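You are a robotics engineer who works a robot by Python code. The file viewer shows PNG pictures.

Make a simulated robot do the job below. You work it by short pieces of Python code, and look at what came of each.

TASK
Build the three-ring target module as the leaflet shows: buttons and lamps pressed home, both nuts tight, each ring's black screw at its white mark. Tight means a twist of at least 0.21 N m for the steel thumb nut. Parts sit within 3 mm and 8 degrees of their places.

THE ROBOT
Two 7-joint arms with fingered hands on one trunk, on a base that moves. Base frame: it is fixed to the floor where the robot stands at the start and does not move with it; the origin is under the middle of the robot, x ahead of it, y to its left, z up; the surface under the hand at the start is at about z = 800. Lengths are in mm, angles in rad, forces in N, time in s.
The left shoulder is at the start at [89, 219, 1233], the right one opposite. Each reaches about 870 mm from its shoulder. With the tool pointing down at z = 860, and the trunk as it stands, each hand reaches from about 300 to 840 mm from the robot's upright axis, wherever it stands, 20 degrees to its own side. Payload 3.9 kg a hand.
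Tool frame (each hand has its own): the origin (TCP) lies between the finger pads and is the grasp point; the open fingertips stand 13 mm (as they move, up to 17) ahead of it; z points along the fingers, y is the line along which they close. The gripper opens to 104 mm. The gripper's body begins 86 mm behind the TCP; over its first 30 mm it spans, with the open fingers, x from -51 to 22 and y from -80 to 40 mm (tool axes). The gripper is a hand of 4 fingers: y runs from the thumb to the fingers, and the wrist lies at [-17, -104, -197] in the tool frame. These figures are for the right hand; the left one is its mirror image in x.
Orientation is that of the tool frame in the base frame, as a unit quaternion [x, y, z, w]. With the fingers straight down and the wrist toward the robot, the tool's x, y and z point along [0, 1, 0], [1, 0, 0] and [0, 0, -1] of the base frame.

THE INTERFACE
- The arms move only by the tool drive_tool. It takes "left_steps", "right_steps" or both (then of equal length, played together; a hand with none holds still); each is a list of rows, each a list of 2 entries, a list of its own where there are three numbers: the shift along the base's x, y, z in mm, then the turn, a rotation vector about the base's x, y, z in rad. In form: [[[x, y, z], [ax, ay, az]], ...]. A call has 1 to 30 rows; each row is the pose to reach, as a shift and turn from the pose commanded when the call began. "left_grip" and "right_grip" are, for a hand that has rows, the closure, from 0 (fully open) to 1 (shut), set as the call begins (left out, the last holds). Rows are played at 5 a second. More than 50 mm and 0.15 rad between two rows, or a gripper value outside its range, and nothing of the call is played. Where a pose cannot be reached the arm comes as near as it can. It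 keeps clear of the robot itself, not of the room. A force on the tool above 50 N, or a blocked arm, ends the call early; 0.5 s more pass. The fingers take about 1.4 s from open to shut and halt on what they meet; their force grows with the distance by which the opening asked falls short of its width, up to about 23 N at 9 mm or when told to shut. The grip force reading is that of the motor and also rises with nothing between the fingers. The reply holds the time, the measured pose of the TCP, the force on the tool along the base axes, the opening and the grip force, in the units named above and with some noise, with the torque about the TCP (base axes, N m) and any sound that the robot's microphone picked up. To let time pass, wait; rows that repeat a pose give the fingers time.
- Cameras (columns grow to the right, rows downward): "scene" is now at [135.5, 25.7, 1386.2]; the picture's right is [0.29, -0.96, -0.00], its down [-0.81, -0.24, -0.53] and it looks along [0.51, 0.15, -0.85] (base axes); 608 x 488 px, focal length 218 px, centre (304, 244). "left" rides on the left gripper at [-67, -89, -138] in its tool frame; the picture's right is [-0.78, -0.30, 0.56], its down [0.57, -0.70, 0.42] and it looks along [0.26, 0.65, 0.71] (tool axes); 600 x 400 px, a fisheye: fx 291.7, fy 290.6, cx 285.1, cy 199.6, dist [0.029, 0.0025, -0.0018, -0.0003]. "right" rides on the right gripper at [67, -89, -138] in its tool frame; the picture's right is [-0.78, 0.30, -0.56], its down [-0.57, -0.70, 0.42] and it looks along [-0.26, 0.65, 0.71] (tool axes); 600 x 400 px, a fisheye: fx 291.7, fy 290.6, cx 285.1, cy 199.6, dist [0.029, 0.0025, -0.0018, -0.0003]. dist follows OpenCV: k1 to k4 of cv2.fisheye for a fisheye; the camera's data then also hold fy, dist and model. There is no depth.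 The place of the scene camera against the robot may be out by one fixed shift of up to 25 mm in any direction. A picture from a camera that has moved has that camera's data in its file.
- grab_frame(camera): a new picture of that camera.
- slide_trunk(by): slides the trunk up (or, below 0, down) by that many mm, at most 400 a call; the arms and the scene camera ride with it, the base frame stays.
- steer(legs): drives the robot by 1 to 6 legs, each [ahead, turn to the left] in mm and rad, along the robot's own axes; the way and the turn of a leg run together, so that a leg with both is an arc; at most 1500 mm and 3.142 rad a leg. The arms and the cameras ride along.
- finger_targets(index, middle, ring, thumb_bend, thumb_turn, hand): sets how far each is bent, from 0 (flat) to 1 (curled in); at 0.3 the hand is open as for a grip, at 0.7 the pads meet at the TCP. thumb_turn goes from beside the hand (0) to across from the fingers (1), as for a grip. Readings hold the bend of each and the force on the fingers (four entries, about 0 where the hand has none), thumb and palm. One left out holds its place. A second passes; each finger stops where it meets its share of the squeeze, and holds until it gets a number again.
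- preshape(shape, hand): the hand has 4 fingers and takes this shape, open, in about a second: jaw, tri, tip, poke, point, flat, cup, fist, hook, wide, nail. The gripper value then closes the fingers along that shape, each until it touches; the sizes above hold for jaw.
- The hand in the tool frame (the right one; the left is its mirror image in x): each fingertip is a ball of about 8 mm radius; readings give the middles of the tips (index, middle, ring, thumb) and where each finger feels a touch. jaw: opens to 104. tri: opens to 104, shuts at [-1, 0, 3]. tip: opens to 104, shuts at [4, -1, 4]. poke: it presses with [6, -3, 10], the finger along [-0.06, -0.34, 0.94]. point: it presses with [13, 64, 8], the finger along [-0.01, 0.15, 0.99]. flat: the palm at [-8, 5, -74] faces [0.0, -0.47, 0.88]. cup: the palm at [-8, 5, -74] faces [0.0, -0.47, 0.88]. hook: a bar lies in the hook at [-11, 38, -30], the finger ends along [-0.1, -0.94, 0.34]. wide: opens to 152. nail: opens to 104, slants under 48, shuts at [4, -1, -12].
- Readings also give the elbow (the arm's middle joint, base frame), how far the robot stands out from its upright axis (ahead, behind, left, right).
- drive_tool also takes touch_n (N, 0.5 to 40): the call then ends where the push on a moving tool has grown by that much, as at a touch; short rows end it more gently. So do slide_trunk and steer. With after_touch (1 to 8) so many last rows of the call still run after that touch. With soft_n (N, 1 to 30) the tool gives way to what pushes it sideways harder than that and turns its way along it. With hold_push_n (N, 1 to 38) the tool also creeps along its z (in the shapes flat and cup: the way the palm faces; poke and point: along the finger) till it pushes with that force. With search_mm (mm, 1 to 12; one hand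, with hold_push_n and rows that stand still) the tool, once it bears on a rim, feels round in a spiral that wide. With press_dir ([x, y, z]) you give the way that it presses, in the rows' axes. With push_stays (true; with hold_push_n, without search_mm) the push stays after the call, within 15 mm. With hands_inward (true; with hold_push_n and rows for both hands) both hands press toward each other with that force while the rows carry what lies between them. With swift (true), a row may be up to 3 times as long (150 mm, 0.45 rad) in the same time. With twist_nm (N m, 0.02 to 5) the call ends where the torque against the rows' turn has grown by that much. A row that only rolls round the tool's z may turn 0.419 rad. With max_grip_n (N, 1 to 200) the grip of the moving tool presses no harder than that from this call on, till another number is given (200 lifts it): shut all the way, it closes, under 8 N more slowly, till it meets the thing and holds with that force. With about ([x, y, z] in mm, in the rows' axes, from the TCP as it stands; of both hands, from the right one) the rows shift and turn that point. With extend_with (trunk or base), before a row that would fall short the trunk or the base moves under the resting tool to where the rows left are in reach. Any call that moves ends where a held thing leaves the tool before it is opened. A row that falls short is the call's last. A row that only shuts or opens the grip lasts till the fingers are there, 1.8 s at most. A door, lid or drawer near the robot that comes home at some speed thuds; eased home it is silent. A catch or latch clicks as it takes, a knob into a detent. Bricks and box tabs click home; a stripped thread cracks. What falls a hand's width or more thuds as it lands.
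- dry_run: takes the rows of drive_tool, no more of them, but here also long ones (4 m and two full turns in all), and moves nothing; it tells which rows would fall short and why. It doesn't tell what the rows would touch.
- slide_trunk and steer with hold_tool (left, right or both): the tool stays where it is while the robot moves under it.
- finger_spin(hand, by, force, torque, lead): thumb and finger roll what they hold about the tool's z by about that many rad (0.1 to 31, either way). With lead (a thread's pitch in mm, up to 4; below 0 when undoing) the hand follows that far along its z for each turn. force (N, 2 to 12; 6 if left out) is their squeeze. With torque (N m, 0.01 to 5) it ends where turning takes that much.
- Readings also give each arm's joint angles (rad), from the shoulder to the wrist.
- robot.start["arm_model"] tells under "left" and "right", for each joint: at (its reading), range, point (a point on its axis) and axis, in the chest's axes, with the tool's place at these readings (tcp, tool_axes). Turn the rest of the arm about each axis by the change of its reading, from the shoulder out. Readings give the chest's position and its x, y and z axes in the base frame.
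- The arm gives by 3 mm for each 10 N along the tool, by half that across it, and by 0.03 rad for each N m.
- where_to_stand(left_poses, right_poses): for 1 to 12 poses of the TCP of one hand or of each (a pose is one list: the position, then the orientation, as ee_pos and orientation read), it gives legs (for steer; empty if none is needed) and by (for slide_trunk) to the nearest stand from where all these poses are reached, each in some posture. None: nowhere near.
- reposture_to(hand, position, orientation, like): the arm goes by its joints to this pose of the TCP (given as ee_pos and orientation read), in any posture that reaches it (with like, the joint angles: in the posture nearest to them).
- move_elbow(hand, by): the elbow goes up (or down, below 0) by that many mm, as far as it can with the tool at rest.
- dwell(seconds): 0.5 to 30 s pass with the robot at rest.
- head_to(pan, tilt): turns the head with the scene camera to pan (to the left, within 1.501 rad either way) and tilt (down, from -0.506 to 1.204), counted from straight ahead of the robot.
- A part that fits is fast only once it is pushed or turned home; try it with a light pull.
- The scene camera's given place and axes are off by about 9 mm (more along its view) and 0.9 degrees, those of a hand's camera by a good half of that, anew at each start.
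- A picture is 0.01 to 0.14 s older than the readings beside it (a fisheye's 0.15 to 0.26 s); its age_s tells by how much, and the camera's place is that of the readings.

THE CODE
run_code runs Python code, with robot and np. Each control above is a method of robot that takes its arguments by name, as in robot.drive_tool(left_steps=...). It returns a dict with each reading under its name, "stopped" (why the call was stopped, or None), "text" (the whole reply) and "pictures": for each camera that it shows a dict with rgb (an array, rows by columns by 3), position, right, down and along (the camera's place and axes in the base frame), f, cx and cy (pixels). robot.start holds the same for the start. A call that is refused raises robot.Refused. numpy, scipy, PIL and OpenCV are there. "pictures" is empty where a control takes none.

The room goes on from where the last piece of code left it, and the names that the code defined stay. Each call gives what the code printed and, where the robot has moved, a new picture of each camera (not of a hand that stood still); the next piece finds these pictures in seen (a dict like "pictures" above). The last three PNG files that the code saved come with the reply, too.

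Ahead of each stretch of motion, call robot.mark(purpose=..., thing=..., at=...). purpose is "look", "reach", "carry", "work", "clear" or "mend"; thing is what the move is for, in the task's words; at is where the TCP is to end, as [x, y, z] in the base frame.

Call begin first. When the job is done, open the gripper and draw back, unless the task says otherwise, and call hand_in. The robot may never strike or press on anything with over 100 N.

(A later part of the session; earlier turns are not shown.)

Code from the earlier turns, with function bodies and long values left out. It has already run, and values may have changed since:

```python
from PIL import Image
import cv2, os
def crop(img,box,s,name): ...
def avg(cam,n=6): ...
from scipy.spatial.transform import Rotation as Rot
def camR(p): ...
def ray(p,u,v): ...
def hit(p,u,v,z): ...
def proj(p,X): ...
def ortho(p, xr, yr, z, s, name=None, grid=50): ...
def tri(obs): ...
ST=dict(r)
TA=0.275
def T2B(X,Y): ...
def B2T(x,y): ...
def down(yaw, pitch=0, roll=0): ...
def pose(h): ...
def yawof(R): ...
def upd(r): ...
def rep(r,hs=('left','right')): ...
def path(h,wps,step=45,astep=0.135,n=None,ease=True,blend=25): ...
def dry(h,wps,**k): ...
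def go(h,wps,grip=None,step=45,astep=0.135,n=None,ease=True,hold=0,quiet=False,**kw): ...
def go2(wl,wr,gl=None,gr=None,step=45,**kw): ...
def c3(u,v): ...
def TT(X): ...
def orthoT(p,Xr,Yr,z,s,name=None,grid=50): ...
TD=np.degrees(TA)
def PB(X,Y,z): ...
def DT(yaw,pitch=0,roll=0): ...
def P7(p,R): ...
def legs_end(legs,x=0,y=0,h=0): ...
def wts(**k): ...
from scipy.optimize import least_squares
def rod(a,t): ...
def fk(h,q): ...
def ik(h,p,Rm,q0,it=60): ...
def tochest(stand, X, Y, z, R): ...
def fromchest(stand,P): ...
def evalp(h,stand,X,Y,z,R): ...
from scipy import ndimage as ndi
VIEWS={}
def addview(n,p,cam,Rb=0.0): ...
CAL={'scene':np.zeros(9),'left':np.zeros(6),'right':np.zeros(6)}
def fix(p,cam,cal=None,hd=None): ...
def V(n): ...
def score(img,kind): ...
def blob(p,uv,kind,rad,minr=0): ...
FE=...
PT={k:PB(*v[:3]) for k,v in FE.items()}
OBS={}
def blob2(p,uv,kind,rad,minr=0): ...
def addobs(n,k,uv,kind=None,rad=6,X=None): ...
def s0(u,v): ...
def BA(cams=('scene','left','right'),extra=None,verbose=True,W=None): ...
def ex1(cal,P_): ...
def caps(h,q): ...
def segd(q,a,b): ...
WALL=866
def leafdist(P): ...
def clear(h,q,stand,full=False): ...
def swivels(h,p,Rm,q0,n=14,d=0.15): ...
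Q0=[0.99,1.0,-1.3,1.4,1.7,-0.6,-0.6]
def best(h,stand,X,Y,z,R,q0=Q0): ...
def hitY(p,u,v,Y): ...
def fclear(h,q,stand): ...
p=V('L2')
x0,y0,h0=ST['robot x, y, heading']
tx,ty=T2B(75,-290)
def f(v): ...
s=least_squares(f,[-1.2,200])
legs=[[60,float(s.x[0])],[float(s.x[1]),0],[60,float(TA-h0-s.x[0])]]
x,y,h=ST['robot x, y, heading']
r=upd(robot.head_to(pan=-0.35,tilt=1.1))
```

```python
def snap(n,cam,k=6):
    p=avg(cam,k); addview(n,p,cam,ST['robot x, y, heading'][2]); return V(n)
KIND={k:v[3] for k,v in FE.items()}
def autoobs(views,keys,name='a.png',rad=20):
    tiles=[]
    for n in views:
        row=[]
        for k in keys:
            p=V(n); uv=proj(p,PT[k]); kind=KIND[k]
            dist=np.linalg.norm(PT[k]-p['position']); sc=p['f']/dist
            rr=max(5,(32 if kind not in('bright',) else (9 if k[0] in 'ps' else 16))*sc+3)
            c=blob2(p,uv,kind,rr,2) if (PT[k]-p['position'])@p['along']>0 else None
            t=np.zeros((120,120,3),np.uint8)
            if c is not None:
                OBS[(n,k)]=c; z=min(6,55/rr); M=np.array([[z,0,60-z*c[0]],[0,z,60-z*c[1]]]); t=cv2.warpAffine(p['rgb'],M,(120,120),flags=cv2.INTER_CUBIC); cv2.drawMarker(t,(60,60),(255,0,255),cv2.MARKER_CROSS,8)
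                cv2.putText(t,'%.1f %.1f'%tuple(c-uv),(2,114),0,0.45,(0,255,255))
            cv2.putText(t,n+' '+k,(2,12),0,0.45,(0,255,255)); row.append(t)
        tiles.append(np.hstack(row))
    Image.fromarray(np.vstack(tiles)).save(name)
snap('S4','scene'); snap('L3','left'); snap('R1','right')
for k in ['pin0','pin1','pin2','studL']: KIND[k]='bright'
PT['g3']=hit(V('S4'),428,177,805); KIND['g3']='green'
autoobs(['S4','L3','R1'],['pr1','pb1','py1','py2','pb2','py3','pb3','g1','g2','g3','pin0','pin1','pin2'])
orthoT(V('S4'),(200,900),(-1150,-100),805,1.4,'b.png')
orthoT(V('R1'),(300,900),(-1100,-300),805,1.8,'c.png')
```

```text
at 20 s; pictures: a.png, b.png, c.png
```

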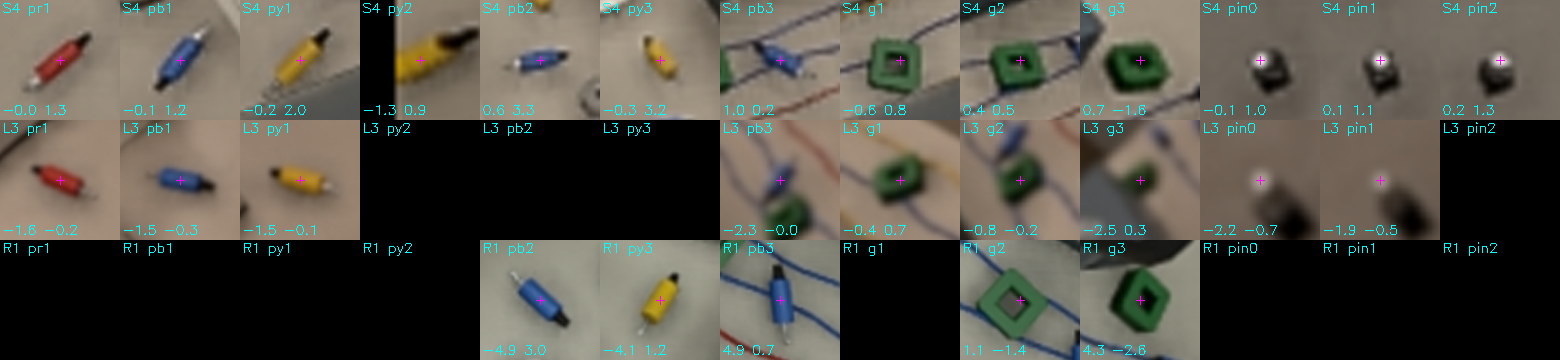

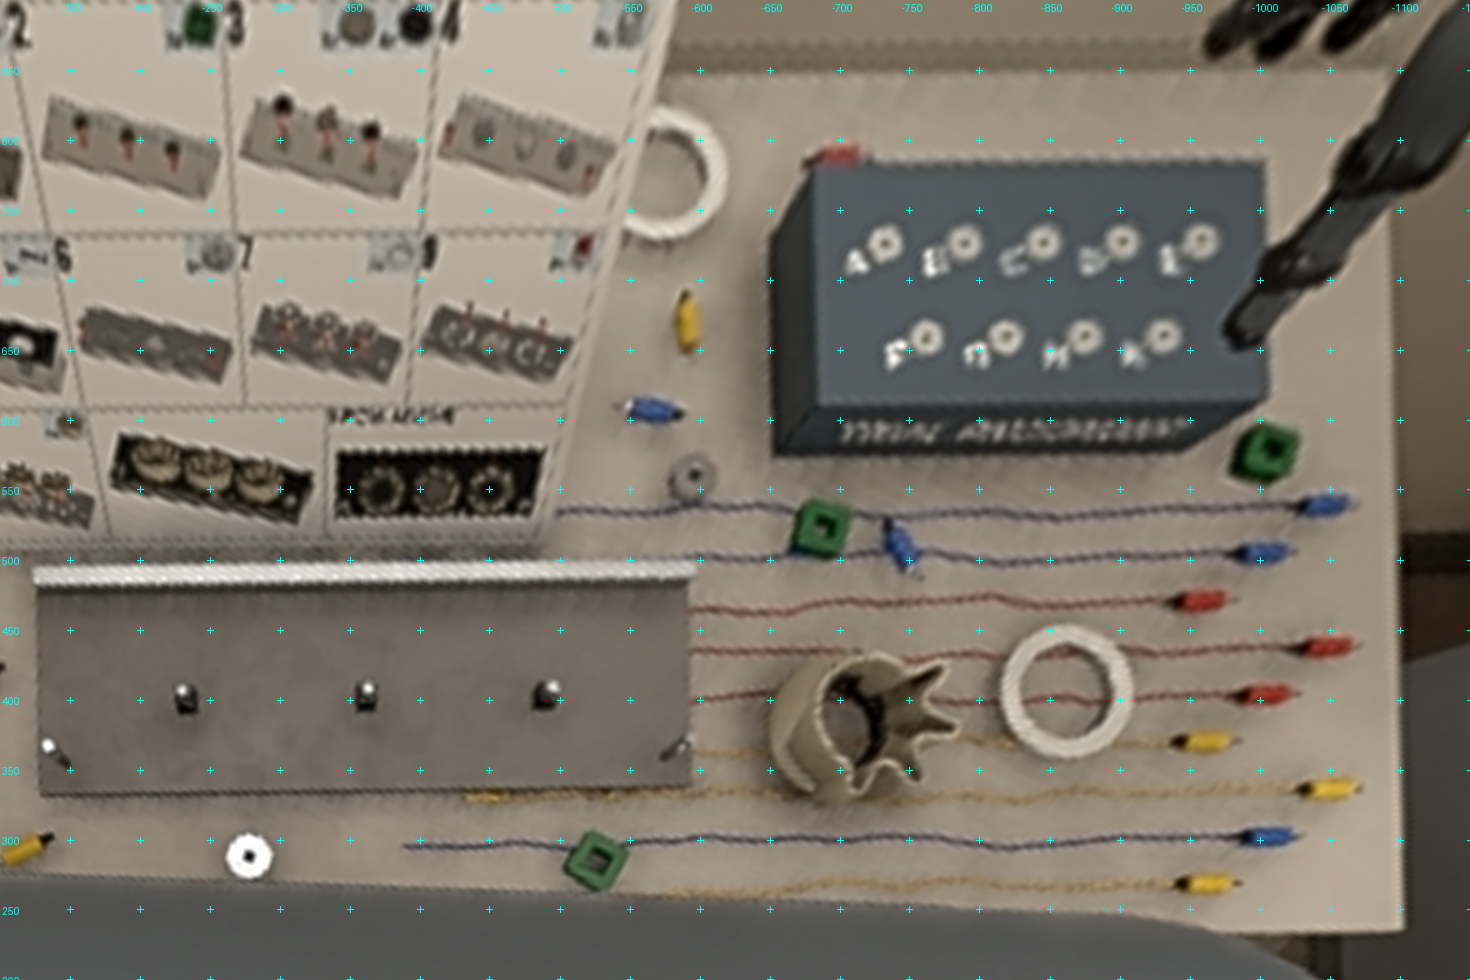

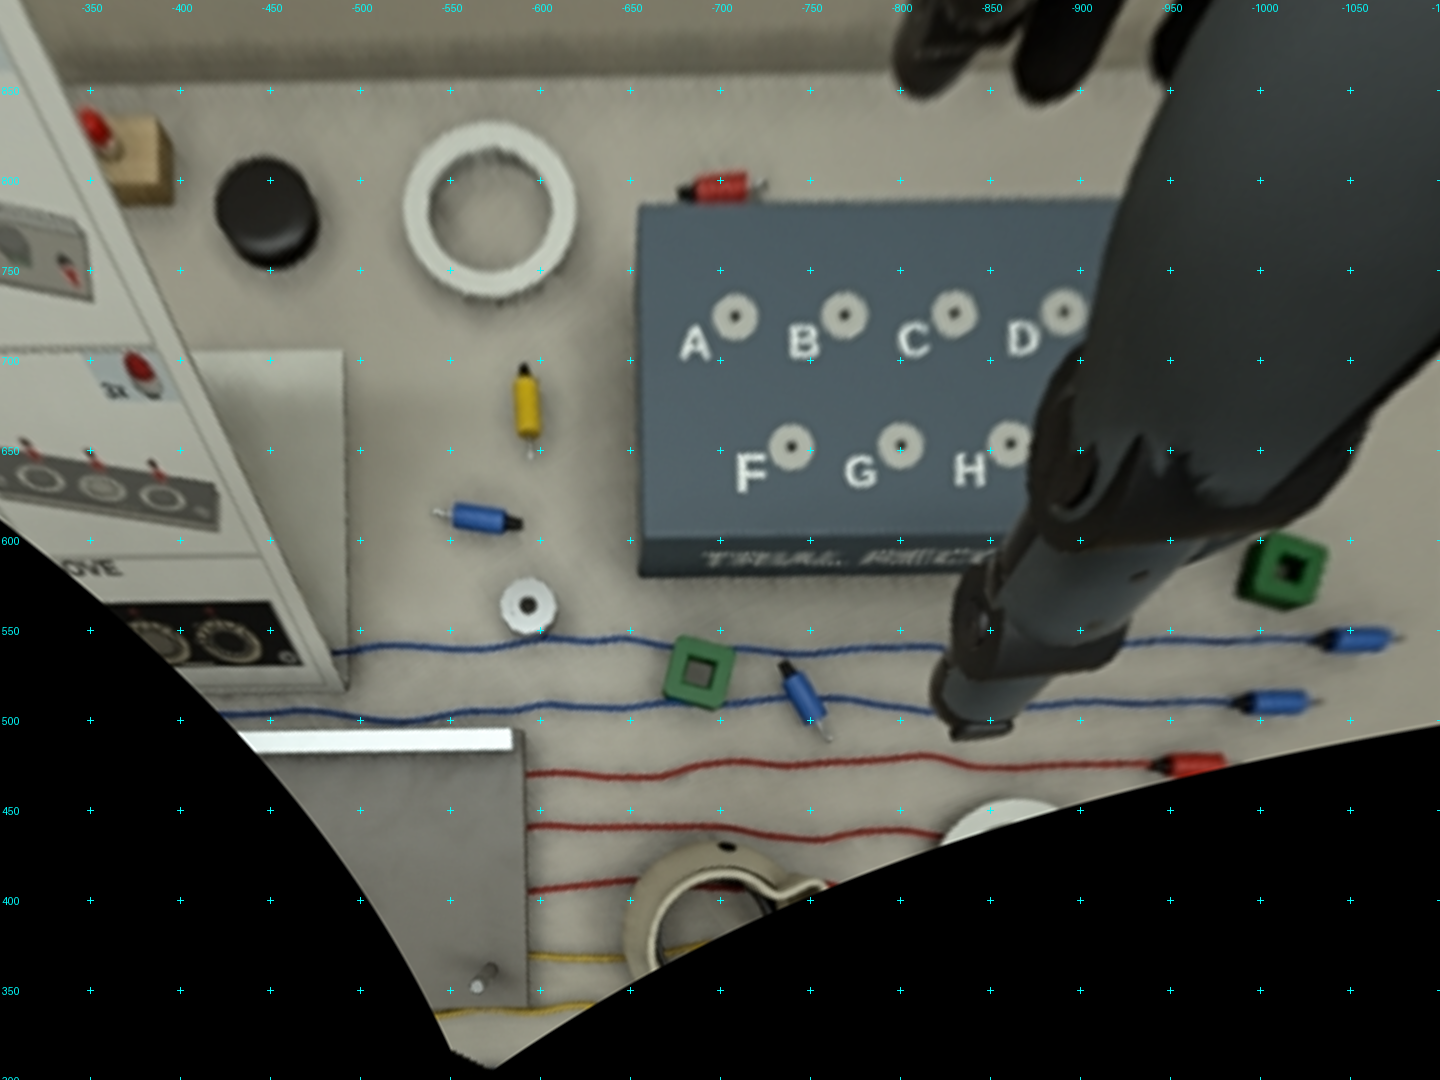

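```python
for key in [('S4','py2'),('L3','pb3'),('L3','g3'),('L0','g2'),('L3','g2'),('L2','g2')]: OBS.pop(key,None)
for key in [k for k in OBS if k[1] in('g1','g2','g3')]: OBS.pop(key)
p=V('R1')
for k,(X,Y) in dict(A=(724,-708),B=(725,-769),C=(726,-830),F=(652,-739),G=(653,-800)).items():
    uv=proj(p,PB(X,Y,805)); c=blob2(p,uv,'bright',9,5); OBS[('R1','k'+k)]=c; PT['k'+k]=hit(p,*c,855); KIND['k'+k]='bright'
p=V('S4')
for k,(X,Y) in dict(A=(726,-732),B=(727,-788),C=(727,-845),F=(659,-762),G=(659,-818)).items(): OBS[('S4','k'+k)]=proj(p,PB(X,Y,805))
for k,uv in dict(A=(908,158),B=(986,157),C=(1064,157),F=(998,223),G=(1076,224)).items(): OBS[('S0','k'+k)]=np.array([330+(uv[0]+.5)/5-.5,160+(uv[1]+.5)/5-.5])
for n in ['S4','L3','R1']: VIEWS[n]['stand']=1
DRIFT={1:np.zeros(3)}
def drifted(p,d):
    if d is None: return p
    q=dict(p); Rz=Rot.from_euler('z',d[2]); c=np.array([151,-268,0.])
    q.update(position=Rz.apply(p['position']-c)+c+[d[0],d[1],0],right=Rz.apply(p['right']),down=Rz.apply(p['down']),along=Rz.apply(p['along'])); return q
def BA(extra=None,drift=True,verbose=True):
    keys=[k for k in PT if sum(1 for (n,kk) in OBS if kk==k)>=2]
    ob=[(n,k) for (n,k) in OBS if k in keys]; views=sorted({n for n,k in ob}); sts=sorted(DRIFT); m=21+3*len(sts)
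    def unpack(x):
        return {'scene':x[:9],'left':x[9:15],'right':x[15:21]},{s:x[21+3*i:24+3*i] for i,s in enumerate(sts)},{k:x[m+3*i:m+3+3*i] for i,k in enumerate(keys)}
    sig=np.r_[[6,6,12],[.012]*3,[15]*3,[3.5,3.5,5],[.007]*3,[3.5,3.5,5],[.007]*3,([5,5,.01] if drift else [.01,.01,1e-5])*len(sts)]
    KS={n:[k for (mm,k) in ob if mm==n] for n in views}; UV={n:np.array([OBS[(n,k)] for k in KS[n]]) for n in views}
    def err(x,n):
        cal,D,P_=x; p=drifted(fix(VIEWS[n]['p'],VIEWS[n]['cam'],cal,VIEWS[n]['hd']),D.get(VIEWS[n].get('stand')))
        return proj(p,np.array([P_[k] for k in KS[n]]))-UV[n]
    def res(x):
        u=unpack(x); out=[err(u,n).ravel()/0.5 for n in views]+[x[:m]/sig]
        if extra: out.append(np.array(extra(u[0],u[2]),float))
        return np.concatenate(out)
    x0=np.r_[CAL['scene'],CAL['left'],CAL['right'],np.concatenate([DRIFT[s]*drift for s in sts]),np.concatenate([PT[k] for k in keys])]
    s=least_squares(res,x0,loss='soft_l1',x_scale=np.r_[sig,np.full(3*len(keys),5.)],max_nfev=40)
    u=unpack(s.x); CAL.update({k:v.copy() for k,v in u[0].items()}); DRIFT.update({k:v.copy() for k,v in u[1].items()}); PT.update({k:v.copy() for k,v in u[2].items()})
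    for n in views:
        e=err(u,n)
        if verbose: print(n,'rms %.2f'%np.sqrt((e**2).sum(1).mean()),{k:v.round(1).tolist() for k,v in zip(KS[n],e) if np.linalg.norm(v)>1.2},end='; ')
    sd=np.sqrt(np.diag(np.linalg.inv(s.jac.T@s.jac)))[:m]; print('\ncost',s.cost)
    for c,sl in (('scene',slice(0,9)),('left',slice(9,15)),('right',slice(15,21))): print(c,CAL[c],'+-',sd[sl])
    print(DRIFT,sd[21:])
def ex1(cal,P_):
    z=[P_[k][2] for k in ('pr1','pb1','py1','py2','pb2','pb3','py3') if k in P_]; j=[P_['j%d'%i][2] for i in range(1,10)]; pz=[P_['pin%d'%i][2] for i in range(3)]; kz=[P_['k'+i][2] for i in 'ABCFG']
    return np.r_[(z-np.mean(z))/0.5,(j-np.mean(j))/0.3,(pz-np.mean(pz))/0.3,(kz-np.mean(kz))/0.3]
BA(ex1,True); BA(ex1,False)
for k in ['pr1','pb2','pb3','pin0','pin1','pin2','studL','kA','kB','j1','j4','lfTL']: print(k,TT(PT[k]))
```

```text
L0 rms 0.61 {}; L1 rms 0.45 {}; L2 rms 0.54 {}; L3 rms 0.64 {}; R0 rms 0.21 {}; R1 rms 0.17 {}; S0 rms 0.38 {}; S1 rms 0.36 {}; S3 rms 0.77 {}; S4 rms 0.36 {}; 
cost 44.38733989747783
scene [ -6.151 -11.53  -36.633  -0.004  -0.002  -0.003  -2.676  -0.02  -27.978] +- [1.55  3.741 3.394 0.003 0.002 0.002 1.853 1.772 6.328]
left [-3.527  1.973 -6.572 -0.015 -0.011 -0.009] +- [2.709 2.456 3.415 0.003 0.002 0.003]
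right [ 0.361 -0.1    8.343 -0.002 -0.    -0.016] +- [2.737 2.614 3.642 0.005 0.005 0.005]
{1: array([-1.581,  0.859,  0.001])} [0.668 0.882 0.002]
L0 rms 0.70 {}; L1 rms 0.54 {}; L2 rms 0.51 {}; L3 rms 1.30 {'py1': [1.2, -0.2], 'pin0': [1.4, 0.5], 'pin1': [1.4, 0.1]}; R0 rms 0.19 {}; R1 rms 0.18 {}; S0 rms 0.37 {}; S1 rms 0.31 {}; S3 rms 0.63 {}; S4 rms 0.30 {}; 
cost 48.3819176191695
scene [ -5.886  -7.184 -32.451  -0.003  -0.002  -0.004  -2.944   0.124 -22.099] +- [1.477 3.102 2.779 0.003 0.002 0.002 1.896 1.813 5.751]
left [-3.454  1.497 -6.613 -0.016 -0.01  -0.009] +- [2.713 2.374 3.425 0.003 0.002 0.003]
right [ 1.184  1.096  7.36  -0.001  0.001 -0.013] +- [2.821 2.625 3.663 0.005 0.005 0.004]
{1: array([-0.,  0.,  0.])} [0.01 0.01 0.  ]
pr1 [418.1 -84.3 806.5]
pb2 [ 609.9 -568.9  806.4]
pb3 [ 511.6 -745.8  806.3]
pin0 [ 397.7 -237.3  840.5]
pin1 [ 399.3 -363.   840.5]
pin2 [ 400.8 -487.8  840.5]
studL [ 356.2 -149.9  854.7]
kA [ 682.3 -699.1  862.7]
kB [ 683.  -751.   862.7]
j1 [626.9 203.2 851.1]
j4 [632.6 152.8 851.1]
lfTL [ 662.   -73.1 1062. ]
at 20 s; pictures: none, as the robot has not moved
```

```python
def V(n): v=VIEWS[n]; return fix(v['p'],v['cam'],hd=v['hd'])
def chan(p,kind):
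    f=p['rgb'].astype(np.float32)
    if kind=='green': return f[...,1]-0.5*(f[...,0]+f[...,2])
    if kind=='red': return f[...,0]-0.5*(f[...,1]+f[...,2])
    if kind=='r': return f[...,0]
    return f.mean(2)
def samp(I,uv): return ndi.map_coordinates(I,[uv[...,1],uv[...,0]],order=3,mode='nearest')
def fit(model,x0,views,kind='gray',rng=(5,3,2),prior=None,name=None,minG=2.0,zoom=None,verbose=True):
    # model(x) -> list of (P[n,3], T[n,3] tangents, sign) in base frame; sign: +1 brighter outside(right of tangent), -1, 0 any
    x=np.array(x0,float); Is=[chan(p,kind) for p in views]
    def pts(x,p):
        m=model(x,p); return np.concatenate([a[0] for a in m]),np.concatenate([a[1] for a in m]),np.concatenate([np.full(len(a[0]),a[2]) for a in m])
    for R in rng:
        data=[]
        for p,I in zip(views,Is):
            P,Nn,sg=pts(x,p); uv=proj(p,P); 
            T=Nn; t=proj(p,P+0.2*T)-uv; t/=np.linalg.norm(t,axis=1)[:,None]+1e-12; n=np.c_[-t[:,1],t[:,0]]
            s=np.arange(-R,R+.01,0.1); q=uv[:,None]+s[None,:,None]*n[:,None]
            g=(samp(I,q+0.5*n[:,None])-samp(I,q-0.5*n[:,None])); g=np.where(sg[:,None]==0,abs(g),g*sg[:,None])
            i=g.argmax(1); gm=g.max(1); ok=(i>0)&(i<len(s)-1)&(gm>minG)&(uv[:,0]>2)&(uv[:,0]<I.shape[1]-3)&(uv[:,1]>2)&(uv[:,1]<I.shape[0]-3)
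            data.append((p,uv+s[i][:,None]*n,n,ok,np.sqrt(np.clip(gm/ (np.median(gm[ok]) if ok.any() else 1),0,1))))
        def res(x):
            out=[(((proj(p,pts(x,p)[0])-e)*n).sum(1)*w)[ok]/0.3 for p,e,n,ok,w in data]
            if prior is not None: out.append((x-np.array(x0))/np.array(prior))
            return np.concatenate(out)
        s_=least_squares(res,x,loss='cauchy'); x=s_.x
    if verbose: print('fit',x.round(2),'n',[int(d[3].sum()) for d in data],'med',(np.median(abs(s_.fun))*0.3).round(2))
    if name:
        ts=[]
        for p,e,n,ok,w in data:
            uv=proj(p,pts(x,p)[0]); c=(uv.max(0)+uv.min(0))/2; z=zoom or min(12,520/(np.ptp(uv,axis=0).max()+16)); M=np.array([[z,0,300-z*c[0]],[0,z,300-z*c[1]]])
            t=cv2.warpAffine(p['rgb'],M,(600,600),flags=cv2.INTER_CUBIC)
            for a in uv: cv2.circle(t,tuple((z*(a-c)+300).round().astype(int).tolist()),1,(255,0,255),-1)
            ts.append(t)
        Image.fromarray(np.hstack(ts)).save(name)
    return x
def W3(P): P=np.asarray(P,float); return np.stack([*T2B(P[...,0],P[...,1]),P[...,2]],-1)
def circ(X,Y,z,r_,sg=0,a=(0,360),n=48):
    t=np.radians(np.linspace(a[0],a[1],n,endpoint=False)); 
    return W3(np.c_[X+r_*np.cos(t),Y+r_*np.sin(t),np.full(n,z)]),W3(np.c_[-np.sin(t),np.cos(t),0*t]),sg
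def line(A,B,sg=0,n=10,m=0.12):
    A,B=np.array(A,float),np.array(B,float); t=np.linspace(m,1-m,n)[:,None]; return W3(A+t*(B-A)),W3(np.tile((B-A)/np.linalg.norm(B-A),(n,1))),sg
def sqc(X,Y,a,yaw): return [np.array([X,Y])+a/2*np.sqrt(2)*np.array([np.cos(np.radians(yaw+45+90*i)),np.sin(np.radians(yaw+45+90*i))]) for i in range(4)]
def boxsil(X,Y,a,yaw,z0,z1,cam,sg,ref=None):
    # silhouette edges of an upright square box seen from cam (table axes); sg +1: brighter outside
    c=sqc(X,Y,a,yaw); cr=sqc(*(ref or (X,Y,a,yaw))); out=[]
    for i in range(4):
        A,B=c[i],c[(i+1)%4]; Ar,Br=cr[i],cr[(i+1)%4]; nrm=np.array([(Br-Ar)[1],-(Br-Ar)[0]]); front=nrm@(cam[:2]-(Ar+Br)/2)>0
        z=z0 if front else z1; out.append(line([*A,z],[*B,z],sg,m=0.2))
    return out
def camT(p): return np.r_[B2T(*p['position'][:2]),p['position'][2]]
def board(ref):
    def m(x,p):
        X,Y,yaw,a,z1=x; return boxsil(X,Y,a,yaw,800,z1,camT(p),1,ref)
    return m
g2=fit(board((527,-690,35,-12)),[527,-690,-12,35,812],[V('R1'),V('R0')],'r',prior=[20,20,20,5,5],name='a.png')
g1=fit(board((288,-530,35,-20)),[288,-530,-20,g2[3],g2[4]],[V('R0'),V('S4')],'r',prior=[20,20,20,.5,.5],name='b.png')
g3=fit(board((580,-1008,35,-20)),[580,-1008,-20,g2[3],g2[4]],[V('R1'),V('S4')],'r',prior=[20,20,20,.5,.5],name='c.png')
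```

```text
fit [ 524.62 -688.46  -13.     34.45  812.41] n [40, 39] med 0.19
fit [ 287.18 -527.41  -32.08   34.27  812.24] n [39, 40] med 0.11
fit [  580.34 -1009.49   -16.47    34.43   811.81] n [40, 40] med 0.1
at 20 s; pictures: a.png, b.png, c.png
```

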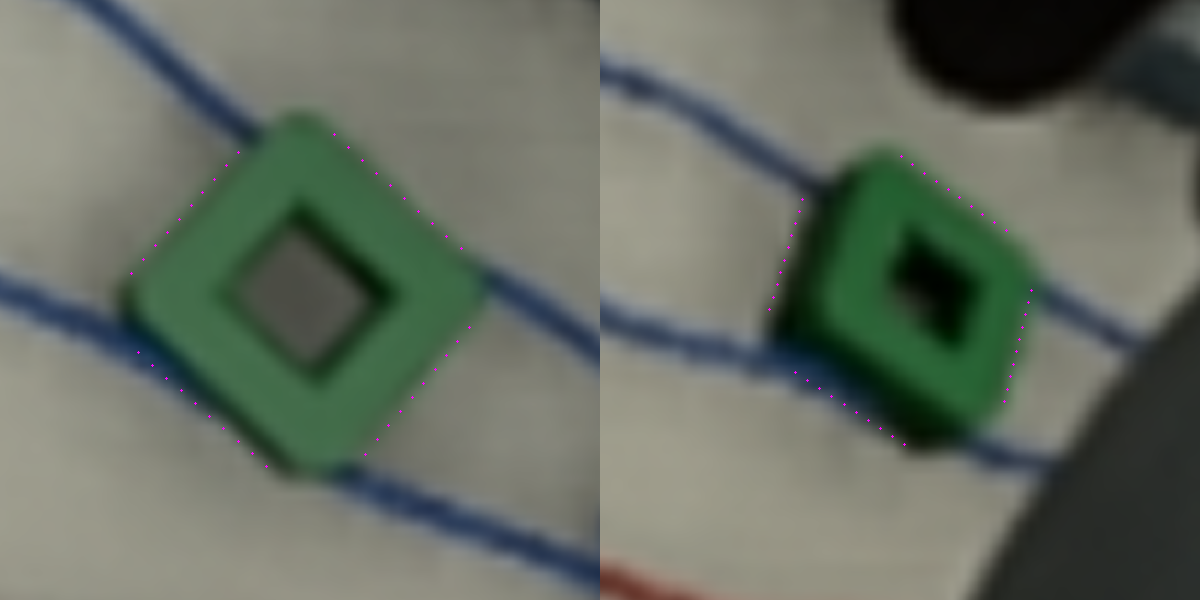

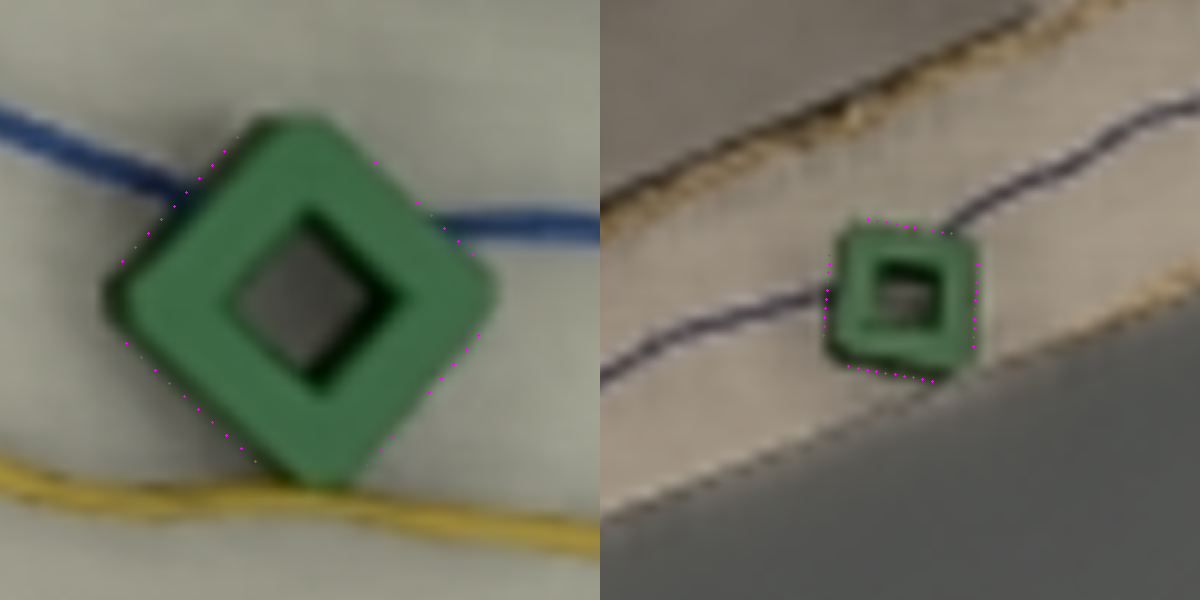

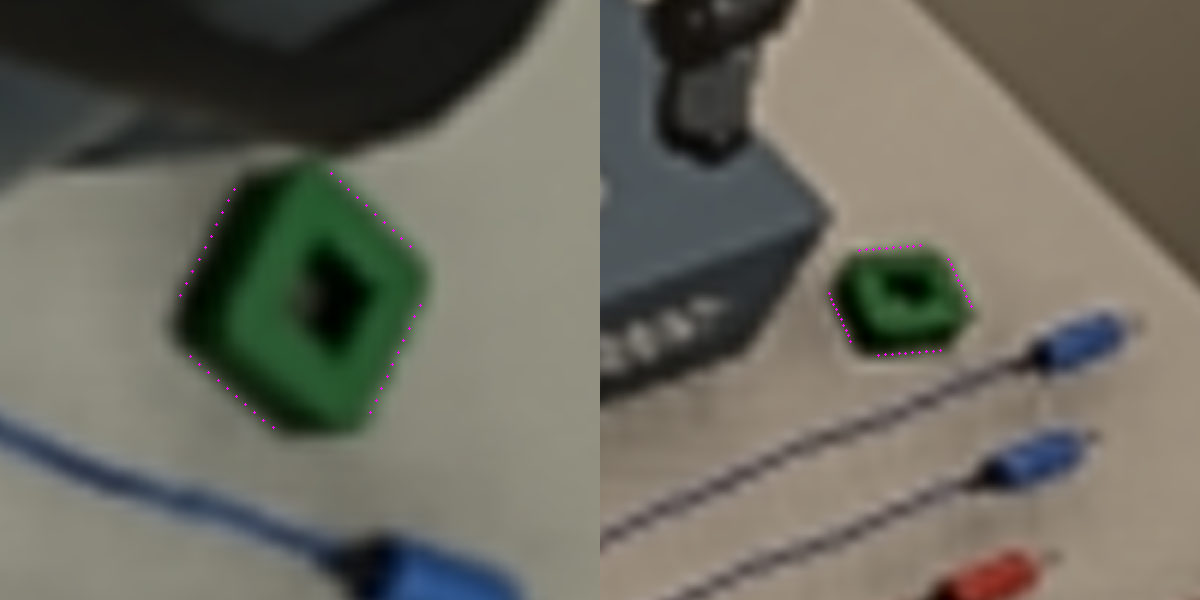

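```python
w=[(PB(524.6,-688.5,900),DT(77))]
r=dry('right',w)
if 'every row is in reach' in r['text']:
    robot.mark(purpose='reach',thing='green board 1',at=PB(524.6,-688.5,812).round().tolist())
    r=upd(robot.preshape(shape='tri',hand='right')); print(ST['right_fingertips'])
    r=go('right',w,grip=0.5); print(ST['right_fingertips'],ST['right_bend'],ST['right_joint angles'],ST['right_elbow'])
    snap('R2','right'); snap('S5','scene')
    crop(VIEWS['S5']['p']['rgb'],(300,100,500,300),5,'a.png')
    crop(VIEWS['R2']['p']['rgb'],(100,100,450,400),3.5,'b.png')
```

```text
right 12 rows: every row is in reach
right fingertips at the last pose, as now bent (base frame): [[678.0, -462.0, 897.0], [701.0, -460.0, 896.0], [725.0, -459.0, 900.0], [696.0, -580.0, 900.0]]
[[12.1, 59.3, 2.7], [-11.0, 59.5, 4.3], [-30.5, -6.6, -49.7], [0.4, -60.1, 1.0]]
t 24.1 stopped: None
  right [ 692.5 -520.3  901.4] yaw 93.1 z [-0.002 -0.    -1.   ] F [1.1, 0.4, 0.2] T [0.02, 0.0, 0.02] gap 51.9 gf 0.0 [0.0, 0.0, 0.0, 0.0, 0.0, 0.0]
  >> right joints allow a turn about the tool's z of: [0.873, -4.887]
[[10.5, 33.3, 4.0], [-10.9, 33.1, 3.8], [-30.2, -6.8, -53.7], [0.2, -35.3, 3.2]] [0.5, 0.5, 0.95, 0.51, 1.0] [0.286, 1.34, -0.688, 1.358, -0.988, 1.117, 1.436] [403.1, -718.2, 1207.4]
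at 24 s; pictures: scene, right, a.png, b.png
```

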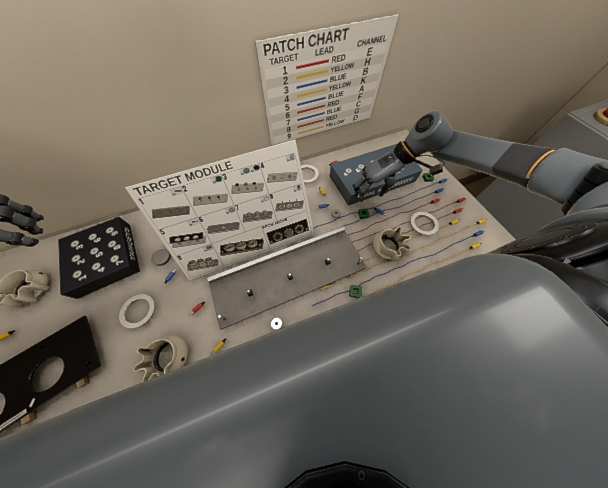

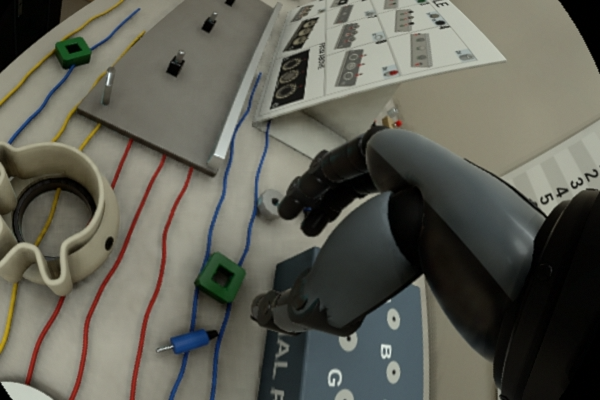

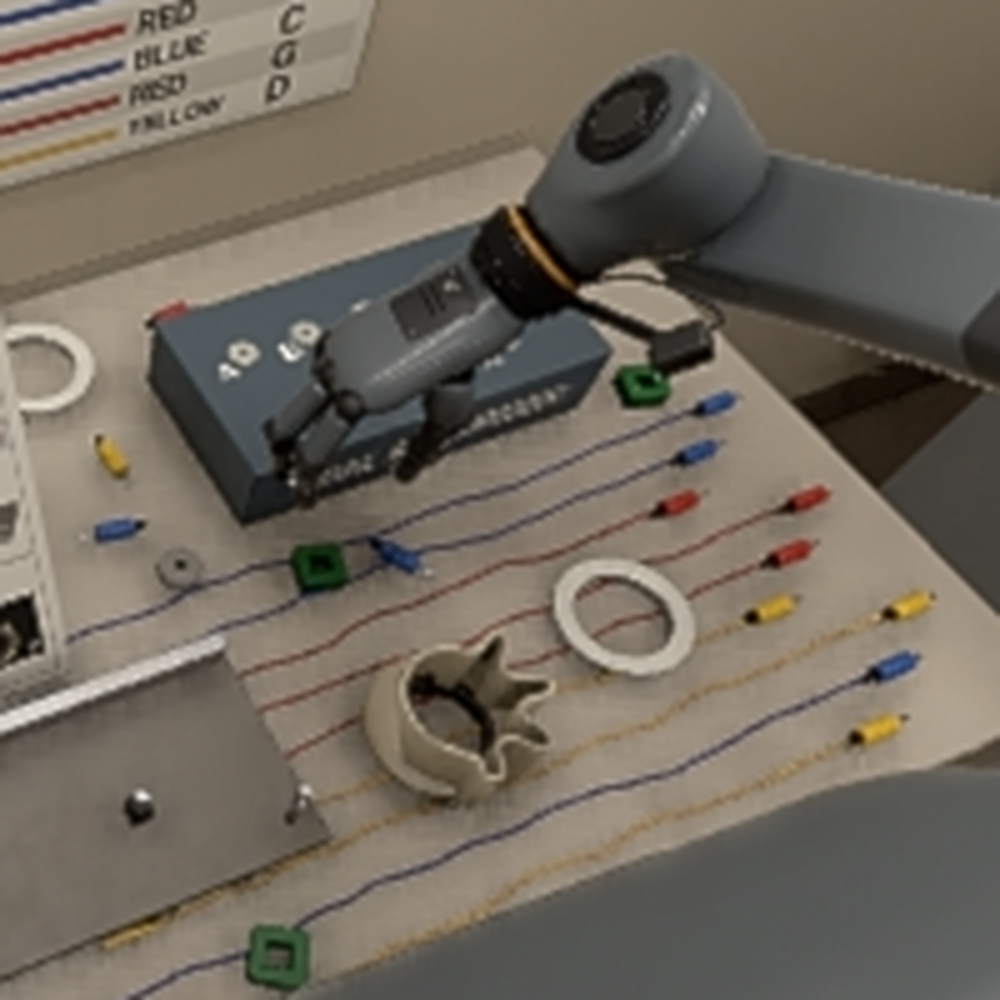

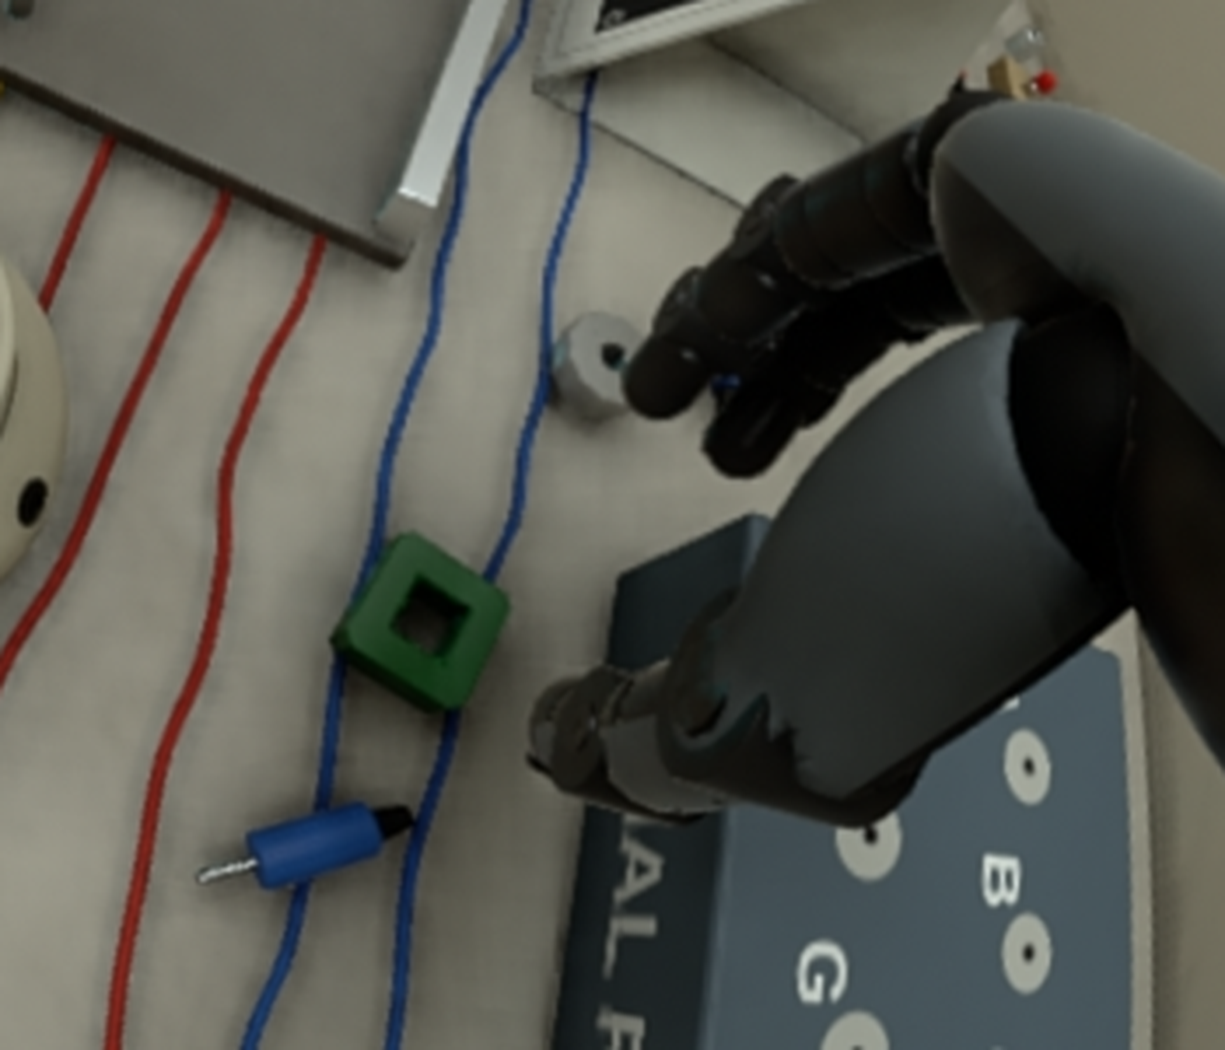

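```python
VIEWS['R2']['stand']=1; del VIEWS['S5']
PT['g1']=PB(*g1[:2],806); PT['g2']=PB(*g2[:2],806); PT['g3']=PB(*g3[:2],806)
def boardobs(n,k,g):
    p=V(n); c0=blob2(p,proj(p,PB(g[0],g[1],806)),'green',40*p['f']/np.linalg.norm(PB(g[0],g[1],806)-p['position']),5); X=TT(hit(p,*c0,808))
    x=fit(board((X[0],X[1],34.3,g[2])),[X[0],X[1],g[2],34.3,812],[p],'r',prior=[20,20,20,1,.3]); OBS[(n,k)]=proj(p,PB(x[0],x[1],806)); return x
for n,k,g in [('R2','g2',g2),('R2','g1',g1),('R1','g2',g2),('R0','g2',g2),('R0','g1',g1),('S4','g1',g1),('S4','g2',g2),('S0','g1',g1),('R1','g3',g3),('S4','g3',g3)]: boardobs(n,k,g)
autoobs(['R2'],['pb3','pin1','pin2','kB','kG'])
def b35(u,v): return 100+(u+.5)/3.5-.5,100+(v+.5)/3.5-.5
OBS[('R2','kB')]=np.array(b35(1028,952)); OBS[('R2','kA')]=np.array(b35(1028,766)); OBS.pop(('R2','kG'),None)
addobs('R2','studR',(110.5,71),'bright',4); addobs('R1','studR',(21,364),'bright',5); addobs('R0','studR',(256.5,299.5),'bright',4); KIND['studR']='bright'
def ex2(cal,P_): return np.r_[ex1(cal,P_),(P_['studR'][2]-P_['studL'][2])/0.5,[(P_[k][2]-P_['pb3'][2]+0.3)/0.7 for k in('g1','g2','g3')]]
BA(ex2,True)
for k in ['pb3','pin0','pin1','pin2','studL','studR','g1','g2','g3']: print(k,TT(PT[k]))
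```

```text
fit [ 523.22 -680.68  -13.39   34.58  812.01] n [37] med 0.11
fit [ 286.3  -521.99  -31.4    34.3   812.2 ] n [36] med 0.08
fit [ 525.06 -688.39  -13.87   34.46  812.04] n [40] med 0.08
fit [ 524.24 -689.07  -13.66   34.47  812.08] n [40] med 0.1
fit [ 287.22 -527.43  -31.96   34.21  812.  ] n [39] med 0.07
fit [ 286.97 -527.88  -31.65   35.18  812.01] n [40] med 0.13
fit [ 524.27 -689.02  -11.75   33.91  811.98] n [40] med 0.09
fit [ 287.84 -527.84  -31.99   34.67  812.02] n [40] med 0.08
fit [  580.39 -1009.48   -16.86    34.45   812.02] n [40] med 0.02
fit [  579.29 -1008.96   -16.92    33.54   811.96] n [40] med 0.07
L0 rms 1.19 {'pin1': [0.0, 2.4]}; L1 rms 0.74 {'pin0': [-1.2, -1.0], 'pin1': [-0.4, -1.2], 'studL': [-1.3, 0.2]}; L2 rms 0.54 {}; L3 rms 0.85 {'pin1': [1.2, -0.4]}; R0 rms 0.39 {}; R1 rms 1.27 {'studR': [3.9, 1.0]}; R2 rms 0.75 {'pin1': [0.5, 1.4], 'studR': [0.9, -0.9]}; S0 rms 0.44 {}; S1 rms 0.28 {}; S3 rms 0.62 {}; S4 rms 0.47 {}; 
cost 72.03514393695994
scene [ -5.682  -7.201 -32.819  -0.003   0.001  -0.     -5.03    3.349 -20.69 ] +- [1.377 3.559 3.212 0.002 0.002 0.001 0.967 1.212 5.751]
left [-4.284  1.188 -9.283 -0.014 -0.008 -0.005] +- [2.586 2.275 3.179 0.003 0.002 0.002]
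right [ 0.916  3.988  3.756  0.001 -0.002 -0.007] +- [2.463 2.21  3.152 0.003 0.003 0.002]
{1: array([-1.221,  0.161,  0.001])} [0.637 0.778 0.001]
pb3 [ 507.2 -743.   808.8]
pin0 [ 395.3 -235.3  843.5]
pin1 [ 395.5 -360.6  843.6]
pin2 [ 396.3 -484.9  843.6]
studL [ 353.7 -149.2  853.6]
studR [ 359.3 -575.2  853.2]
g1 [ 283.7 -524.3  808.4]
g2 [ 520.  -684.6  808.9]
g3 [  574.3 -1003.9   808.5]
at 24 s; pictures: a.png
```

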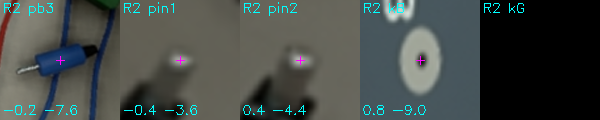

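```python
def tips(h):
    p,R=pose(h); return p+R.apply(np.array(ST[h+'_fingertips']))
def ovl(p,pts,box,s,name,rad=8,gam=0.6,extra=None):
    im=np.clip((p['rgb']/255.)**gam*255,0,255).astype(np.uint8); M=np.array([[s,0,-s*box[0]],[0,s,-s*box[1]]],float)
    t=cv2.warpAffine(im,M,(int((box[2]-box[0])*s),int((box[3]-box[1])*s)),flags=cv2.INTER_CUBIC)
    for X in pts:
        uv=(proj(p,X)-box[:2])*s; d=np.linalg.norm(X-p['position']); c=tuple(uv.round().astype(int).tolist()); cv2.drawMarker(t,c,(255,0,255),cv2.MARKER_CROSS,8)
        if rad: cv2.circle(t,c,int(rad*p['f']/d*s),(0,255,0),1)
    for P in (extra or []):
        for a in (proj(p,P)-box[:2])*s: cv2.circle(t,tuple(a.round().astype(int).tolist()),1,(255,255,0),-1)
    for u in range(int(np.ceil(box[0]/10))*10,int(box[2]),10): cv2.putText(t,str(u),(int((u-box[0])*s)-10,10),0,0.3,(255,255,0)); cv2.line(t,(int((u-box[0])*s),12),(int((u-box[0])*s),18),(255,255,0))
    for v in range(int(np.ceil(box[1]/10))*10,int(box[3]),10): cv2.putText(t,str(v),(0,int((v-box[1])*s)+3),0,0.3,(255,255,0)); cv2.line(t,(22,int((v-box[1])*s)),(28,int((v-box[1])*s)),(255,255,0))
    if name: Image.fromarray(t).save(name)
    return t
ovl(V('R2'),tips('right'),(220,160,360,350),6,'a.png')
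ovl(V('L3'),tips('left'),(220,140,360,370),5,'b.png')
```

```text
at 24 s; pictures: a.png, b.png
```

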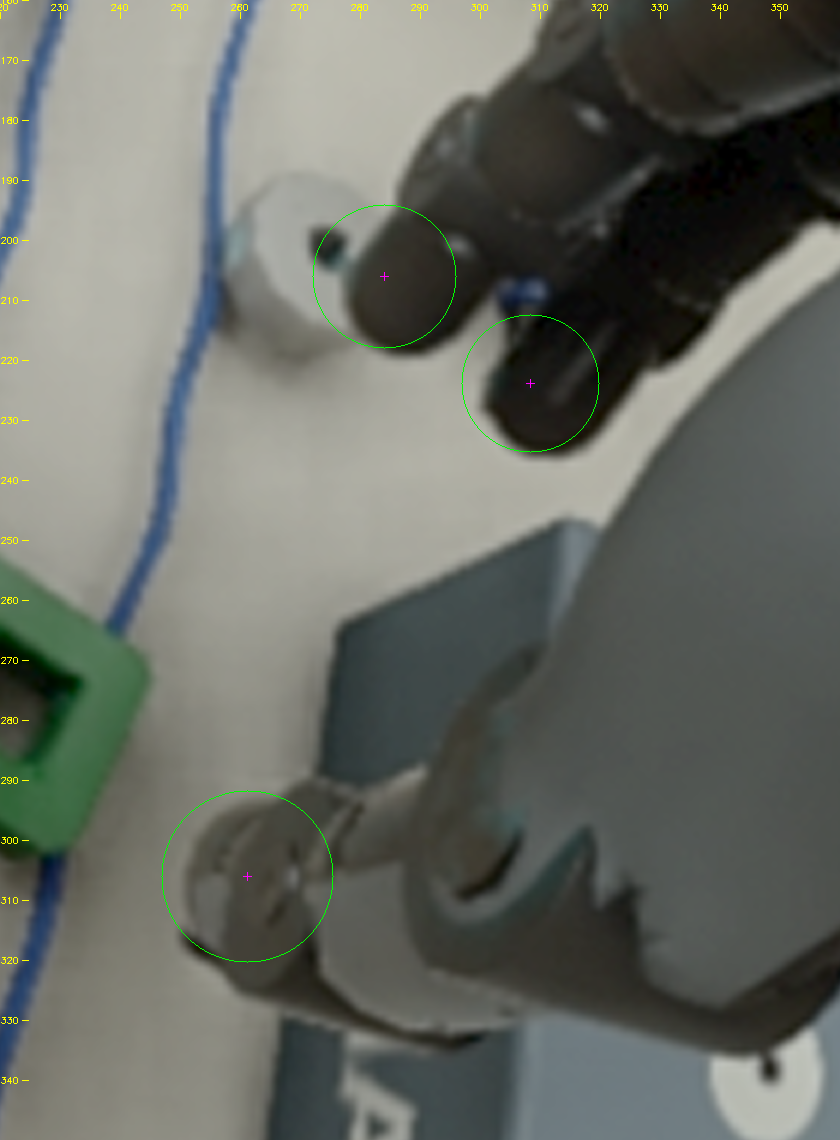

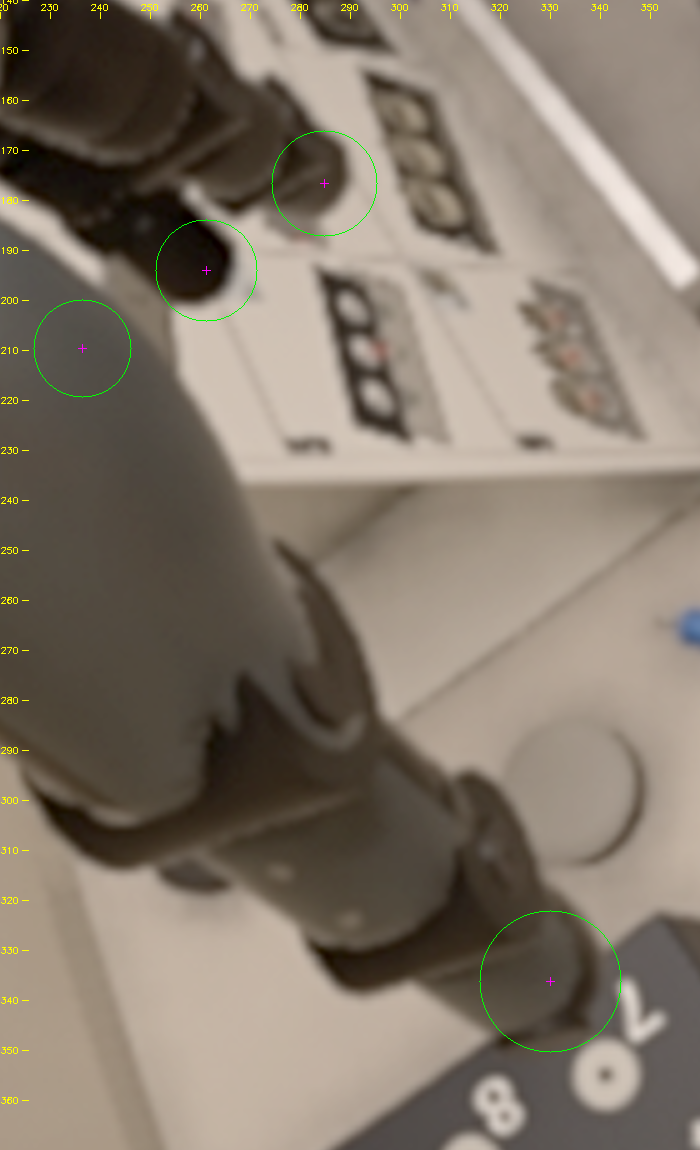

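```python
R_=DT(76.5); c=np.array([520.7,-684.0])+1.0*np.array([np.cos(np.radians(76.5)),np.sin(np.radians(76.5))])
r=go('right',[(PB(*c,826),R_)],grip=0.55)
snap('R3','right'); VIEWS['R3']['stand']=1
x=boardobs('R3','g2',[520,-684,-13.5])
p0,_=pose('right'); print(TT(p0))
```

```text
t 25.2 stopped: None
  right [ 686.6 -516.6  823.7] yaw 92.2 z [-0.002 -0.    -1.   ] F [0.4, 0.0, -0.5] T [0.0, -0.02, -0.01] gap 46.4 gf 0.0 [0.1, 0.1, 0.1, 0.0, 0.2, 0.0]
  >> right joints allow a turn about the tool's z of: [0.873, -6.283]
fit [ 520.65 -688.    -13.95   34.04  812.  ] n [31] med 0.1
[ 520.5 -683.6  823.7]
at 25 s; pictures: scene, right
```

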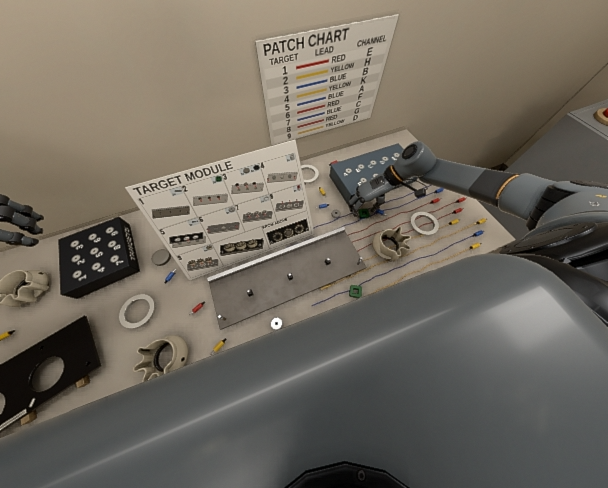

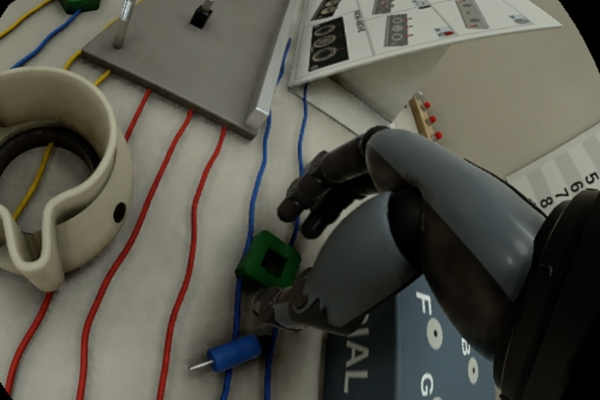

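```python
for n in VIEWS:
    VIEWS[n]['stand']=0 if VIEWS[n].get('stand') is None else None
DRIFT={0:np.zeros(3)}
for n in ['R1','R2','R3']: boardobs(n,'g2',[520,-684,-13.5])
ovl(V('R3'),[PT['pb3'],PT['kF'],PT['kG'],PT['kB'],PT['g2']],(180,200,500,400),4,'a.png',rad=0)
ovl(V('R2'),[PT['pin1'],PT['pin2'],PT['studR']],(80,0,240,130),8,'b.png',rad=0,gam=1)
ovl(V('R1'),[PT['studR']],(0,330,60,400),8,'c.png',rad=0,gam=1)
```

```text
fit [ 522.46 -677.81   -6.21   35.44  812.04] n [35] med 0.18
fit [ 521.86 -684.41  -13.78   34.71  812.01] n [37] med 0.13
fit [ 520.65 -688.    -13.95   34.04  812.  ] n [31] med 0.1
at 25 s; pictures: a.png, b.png, c.png
```

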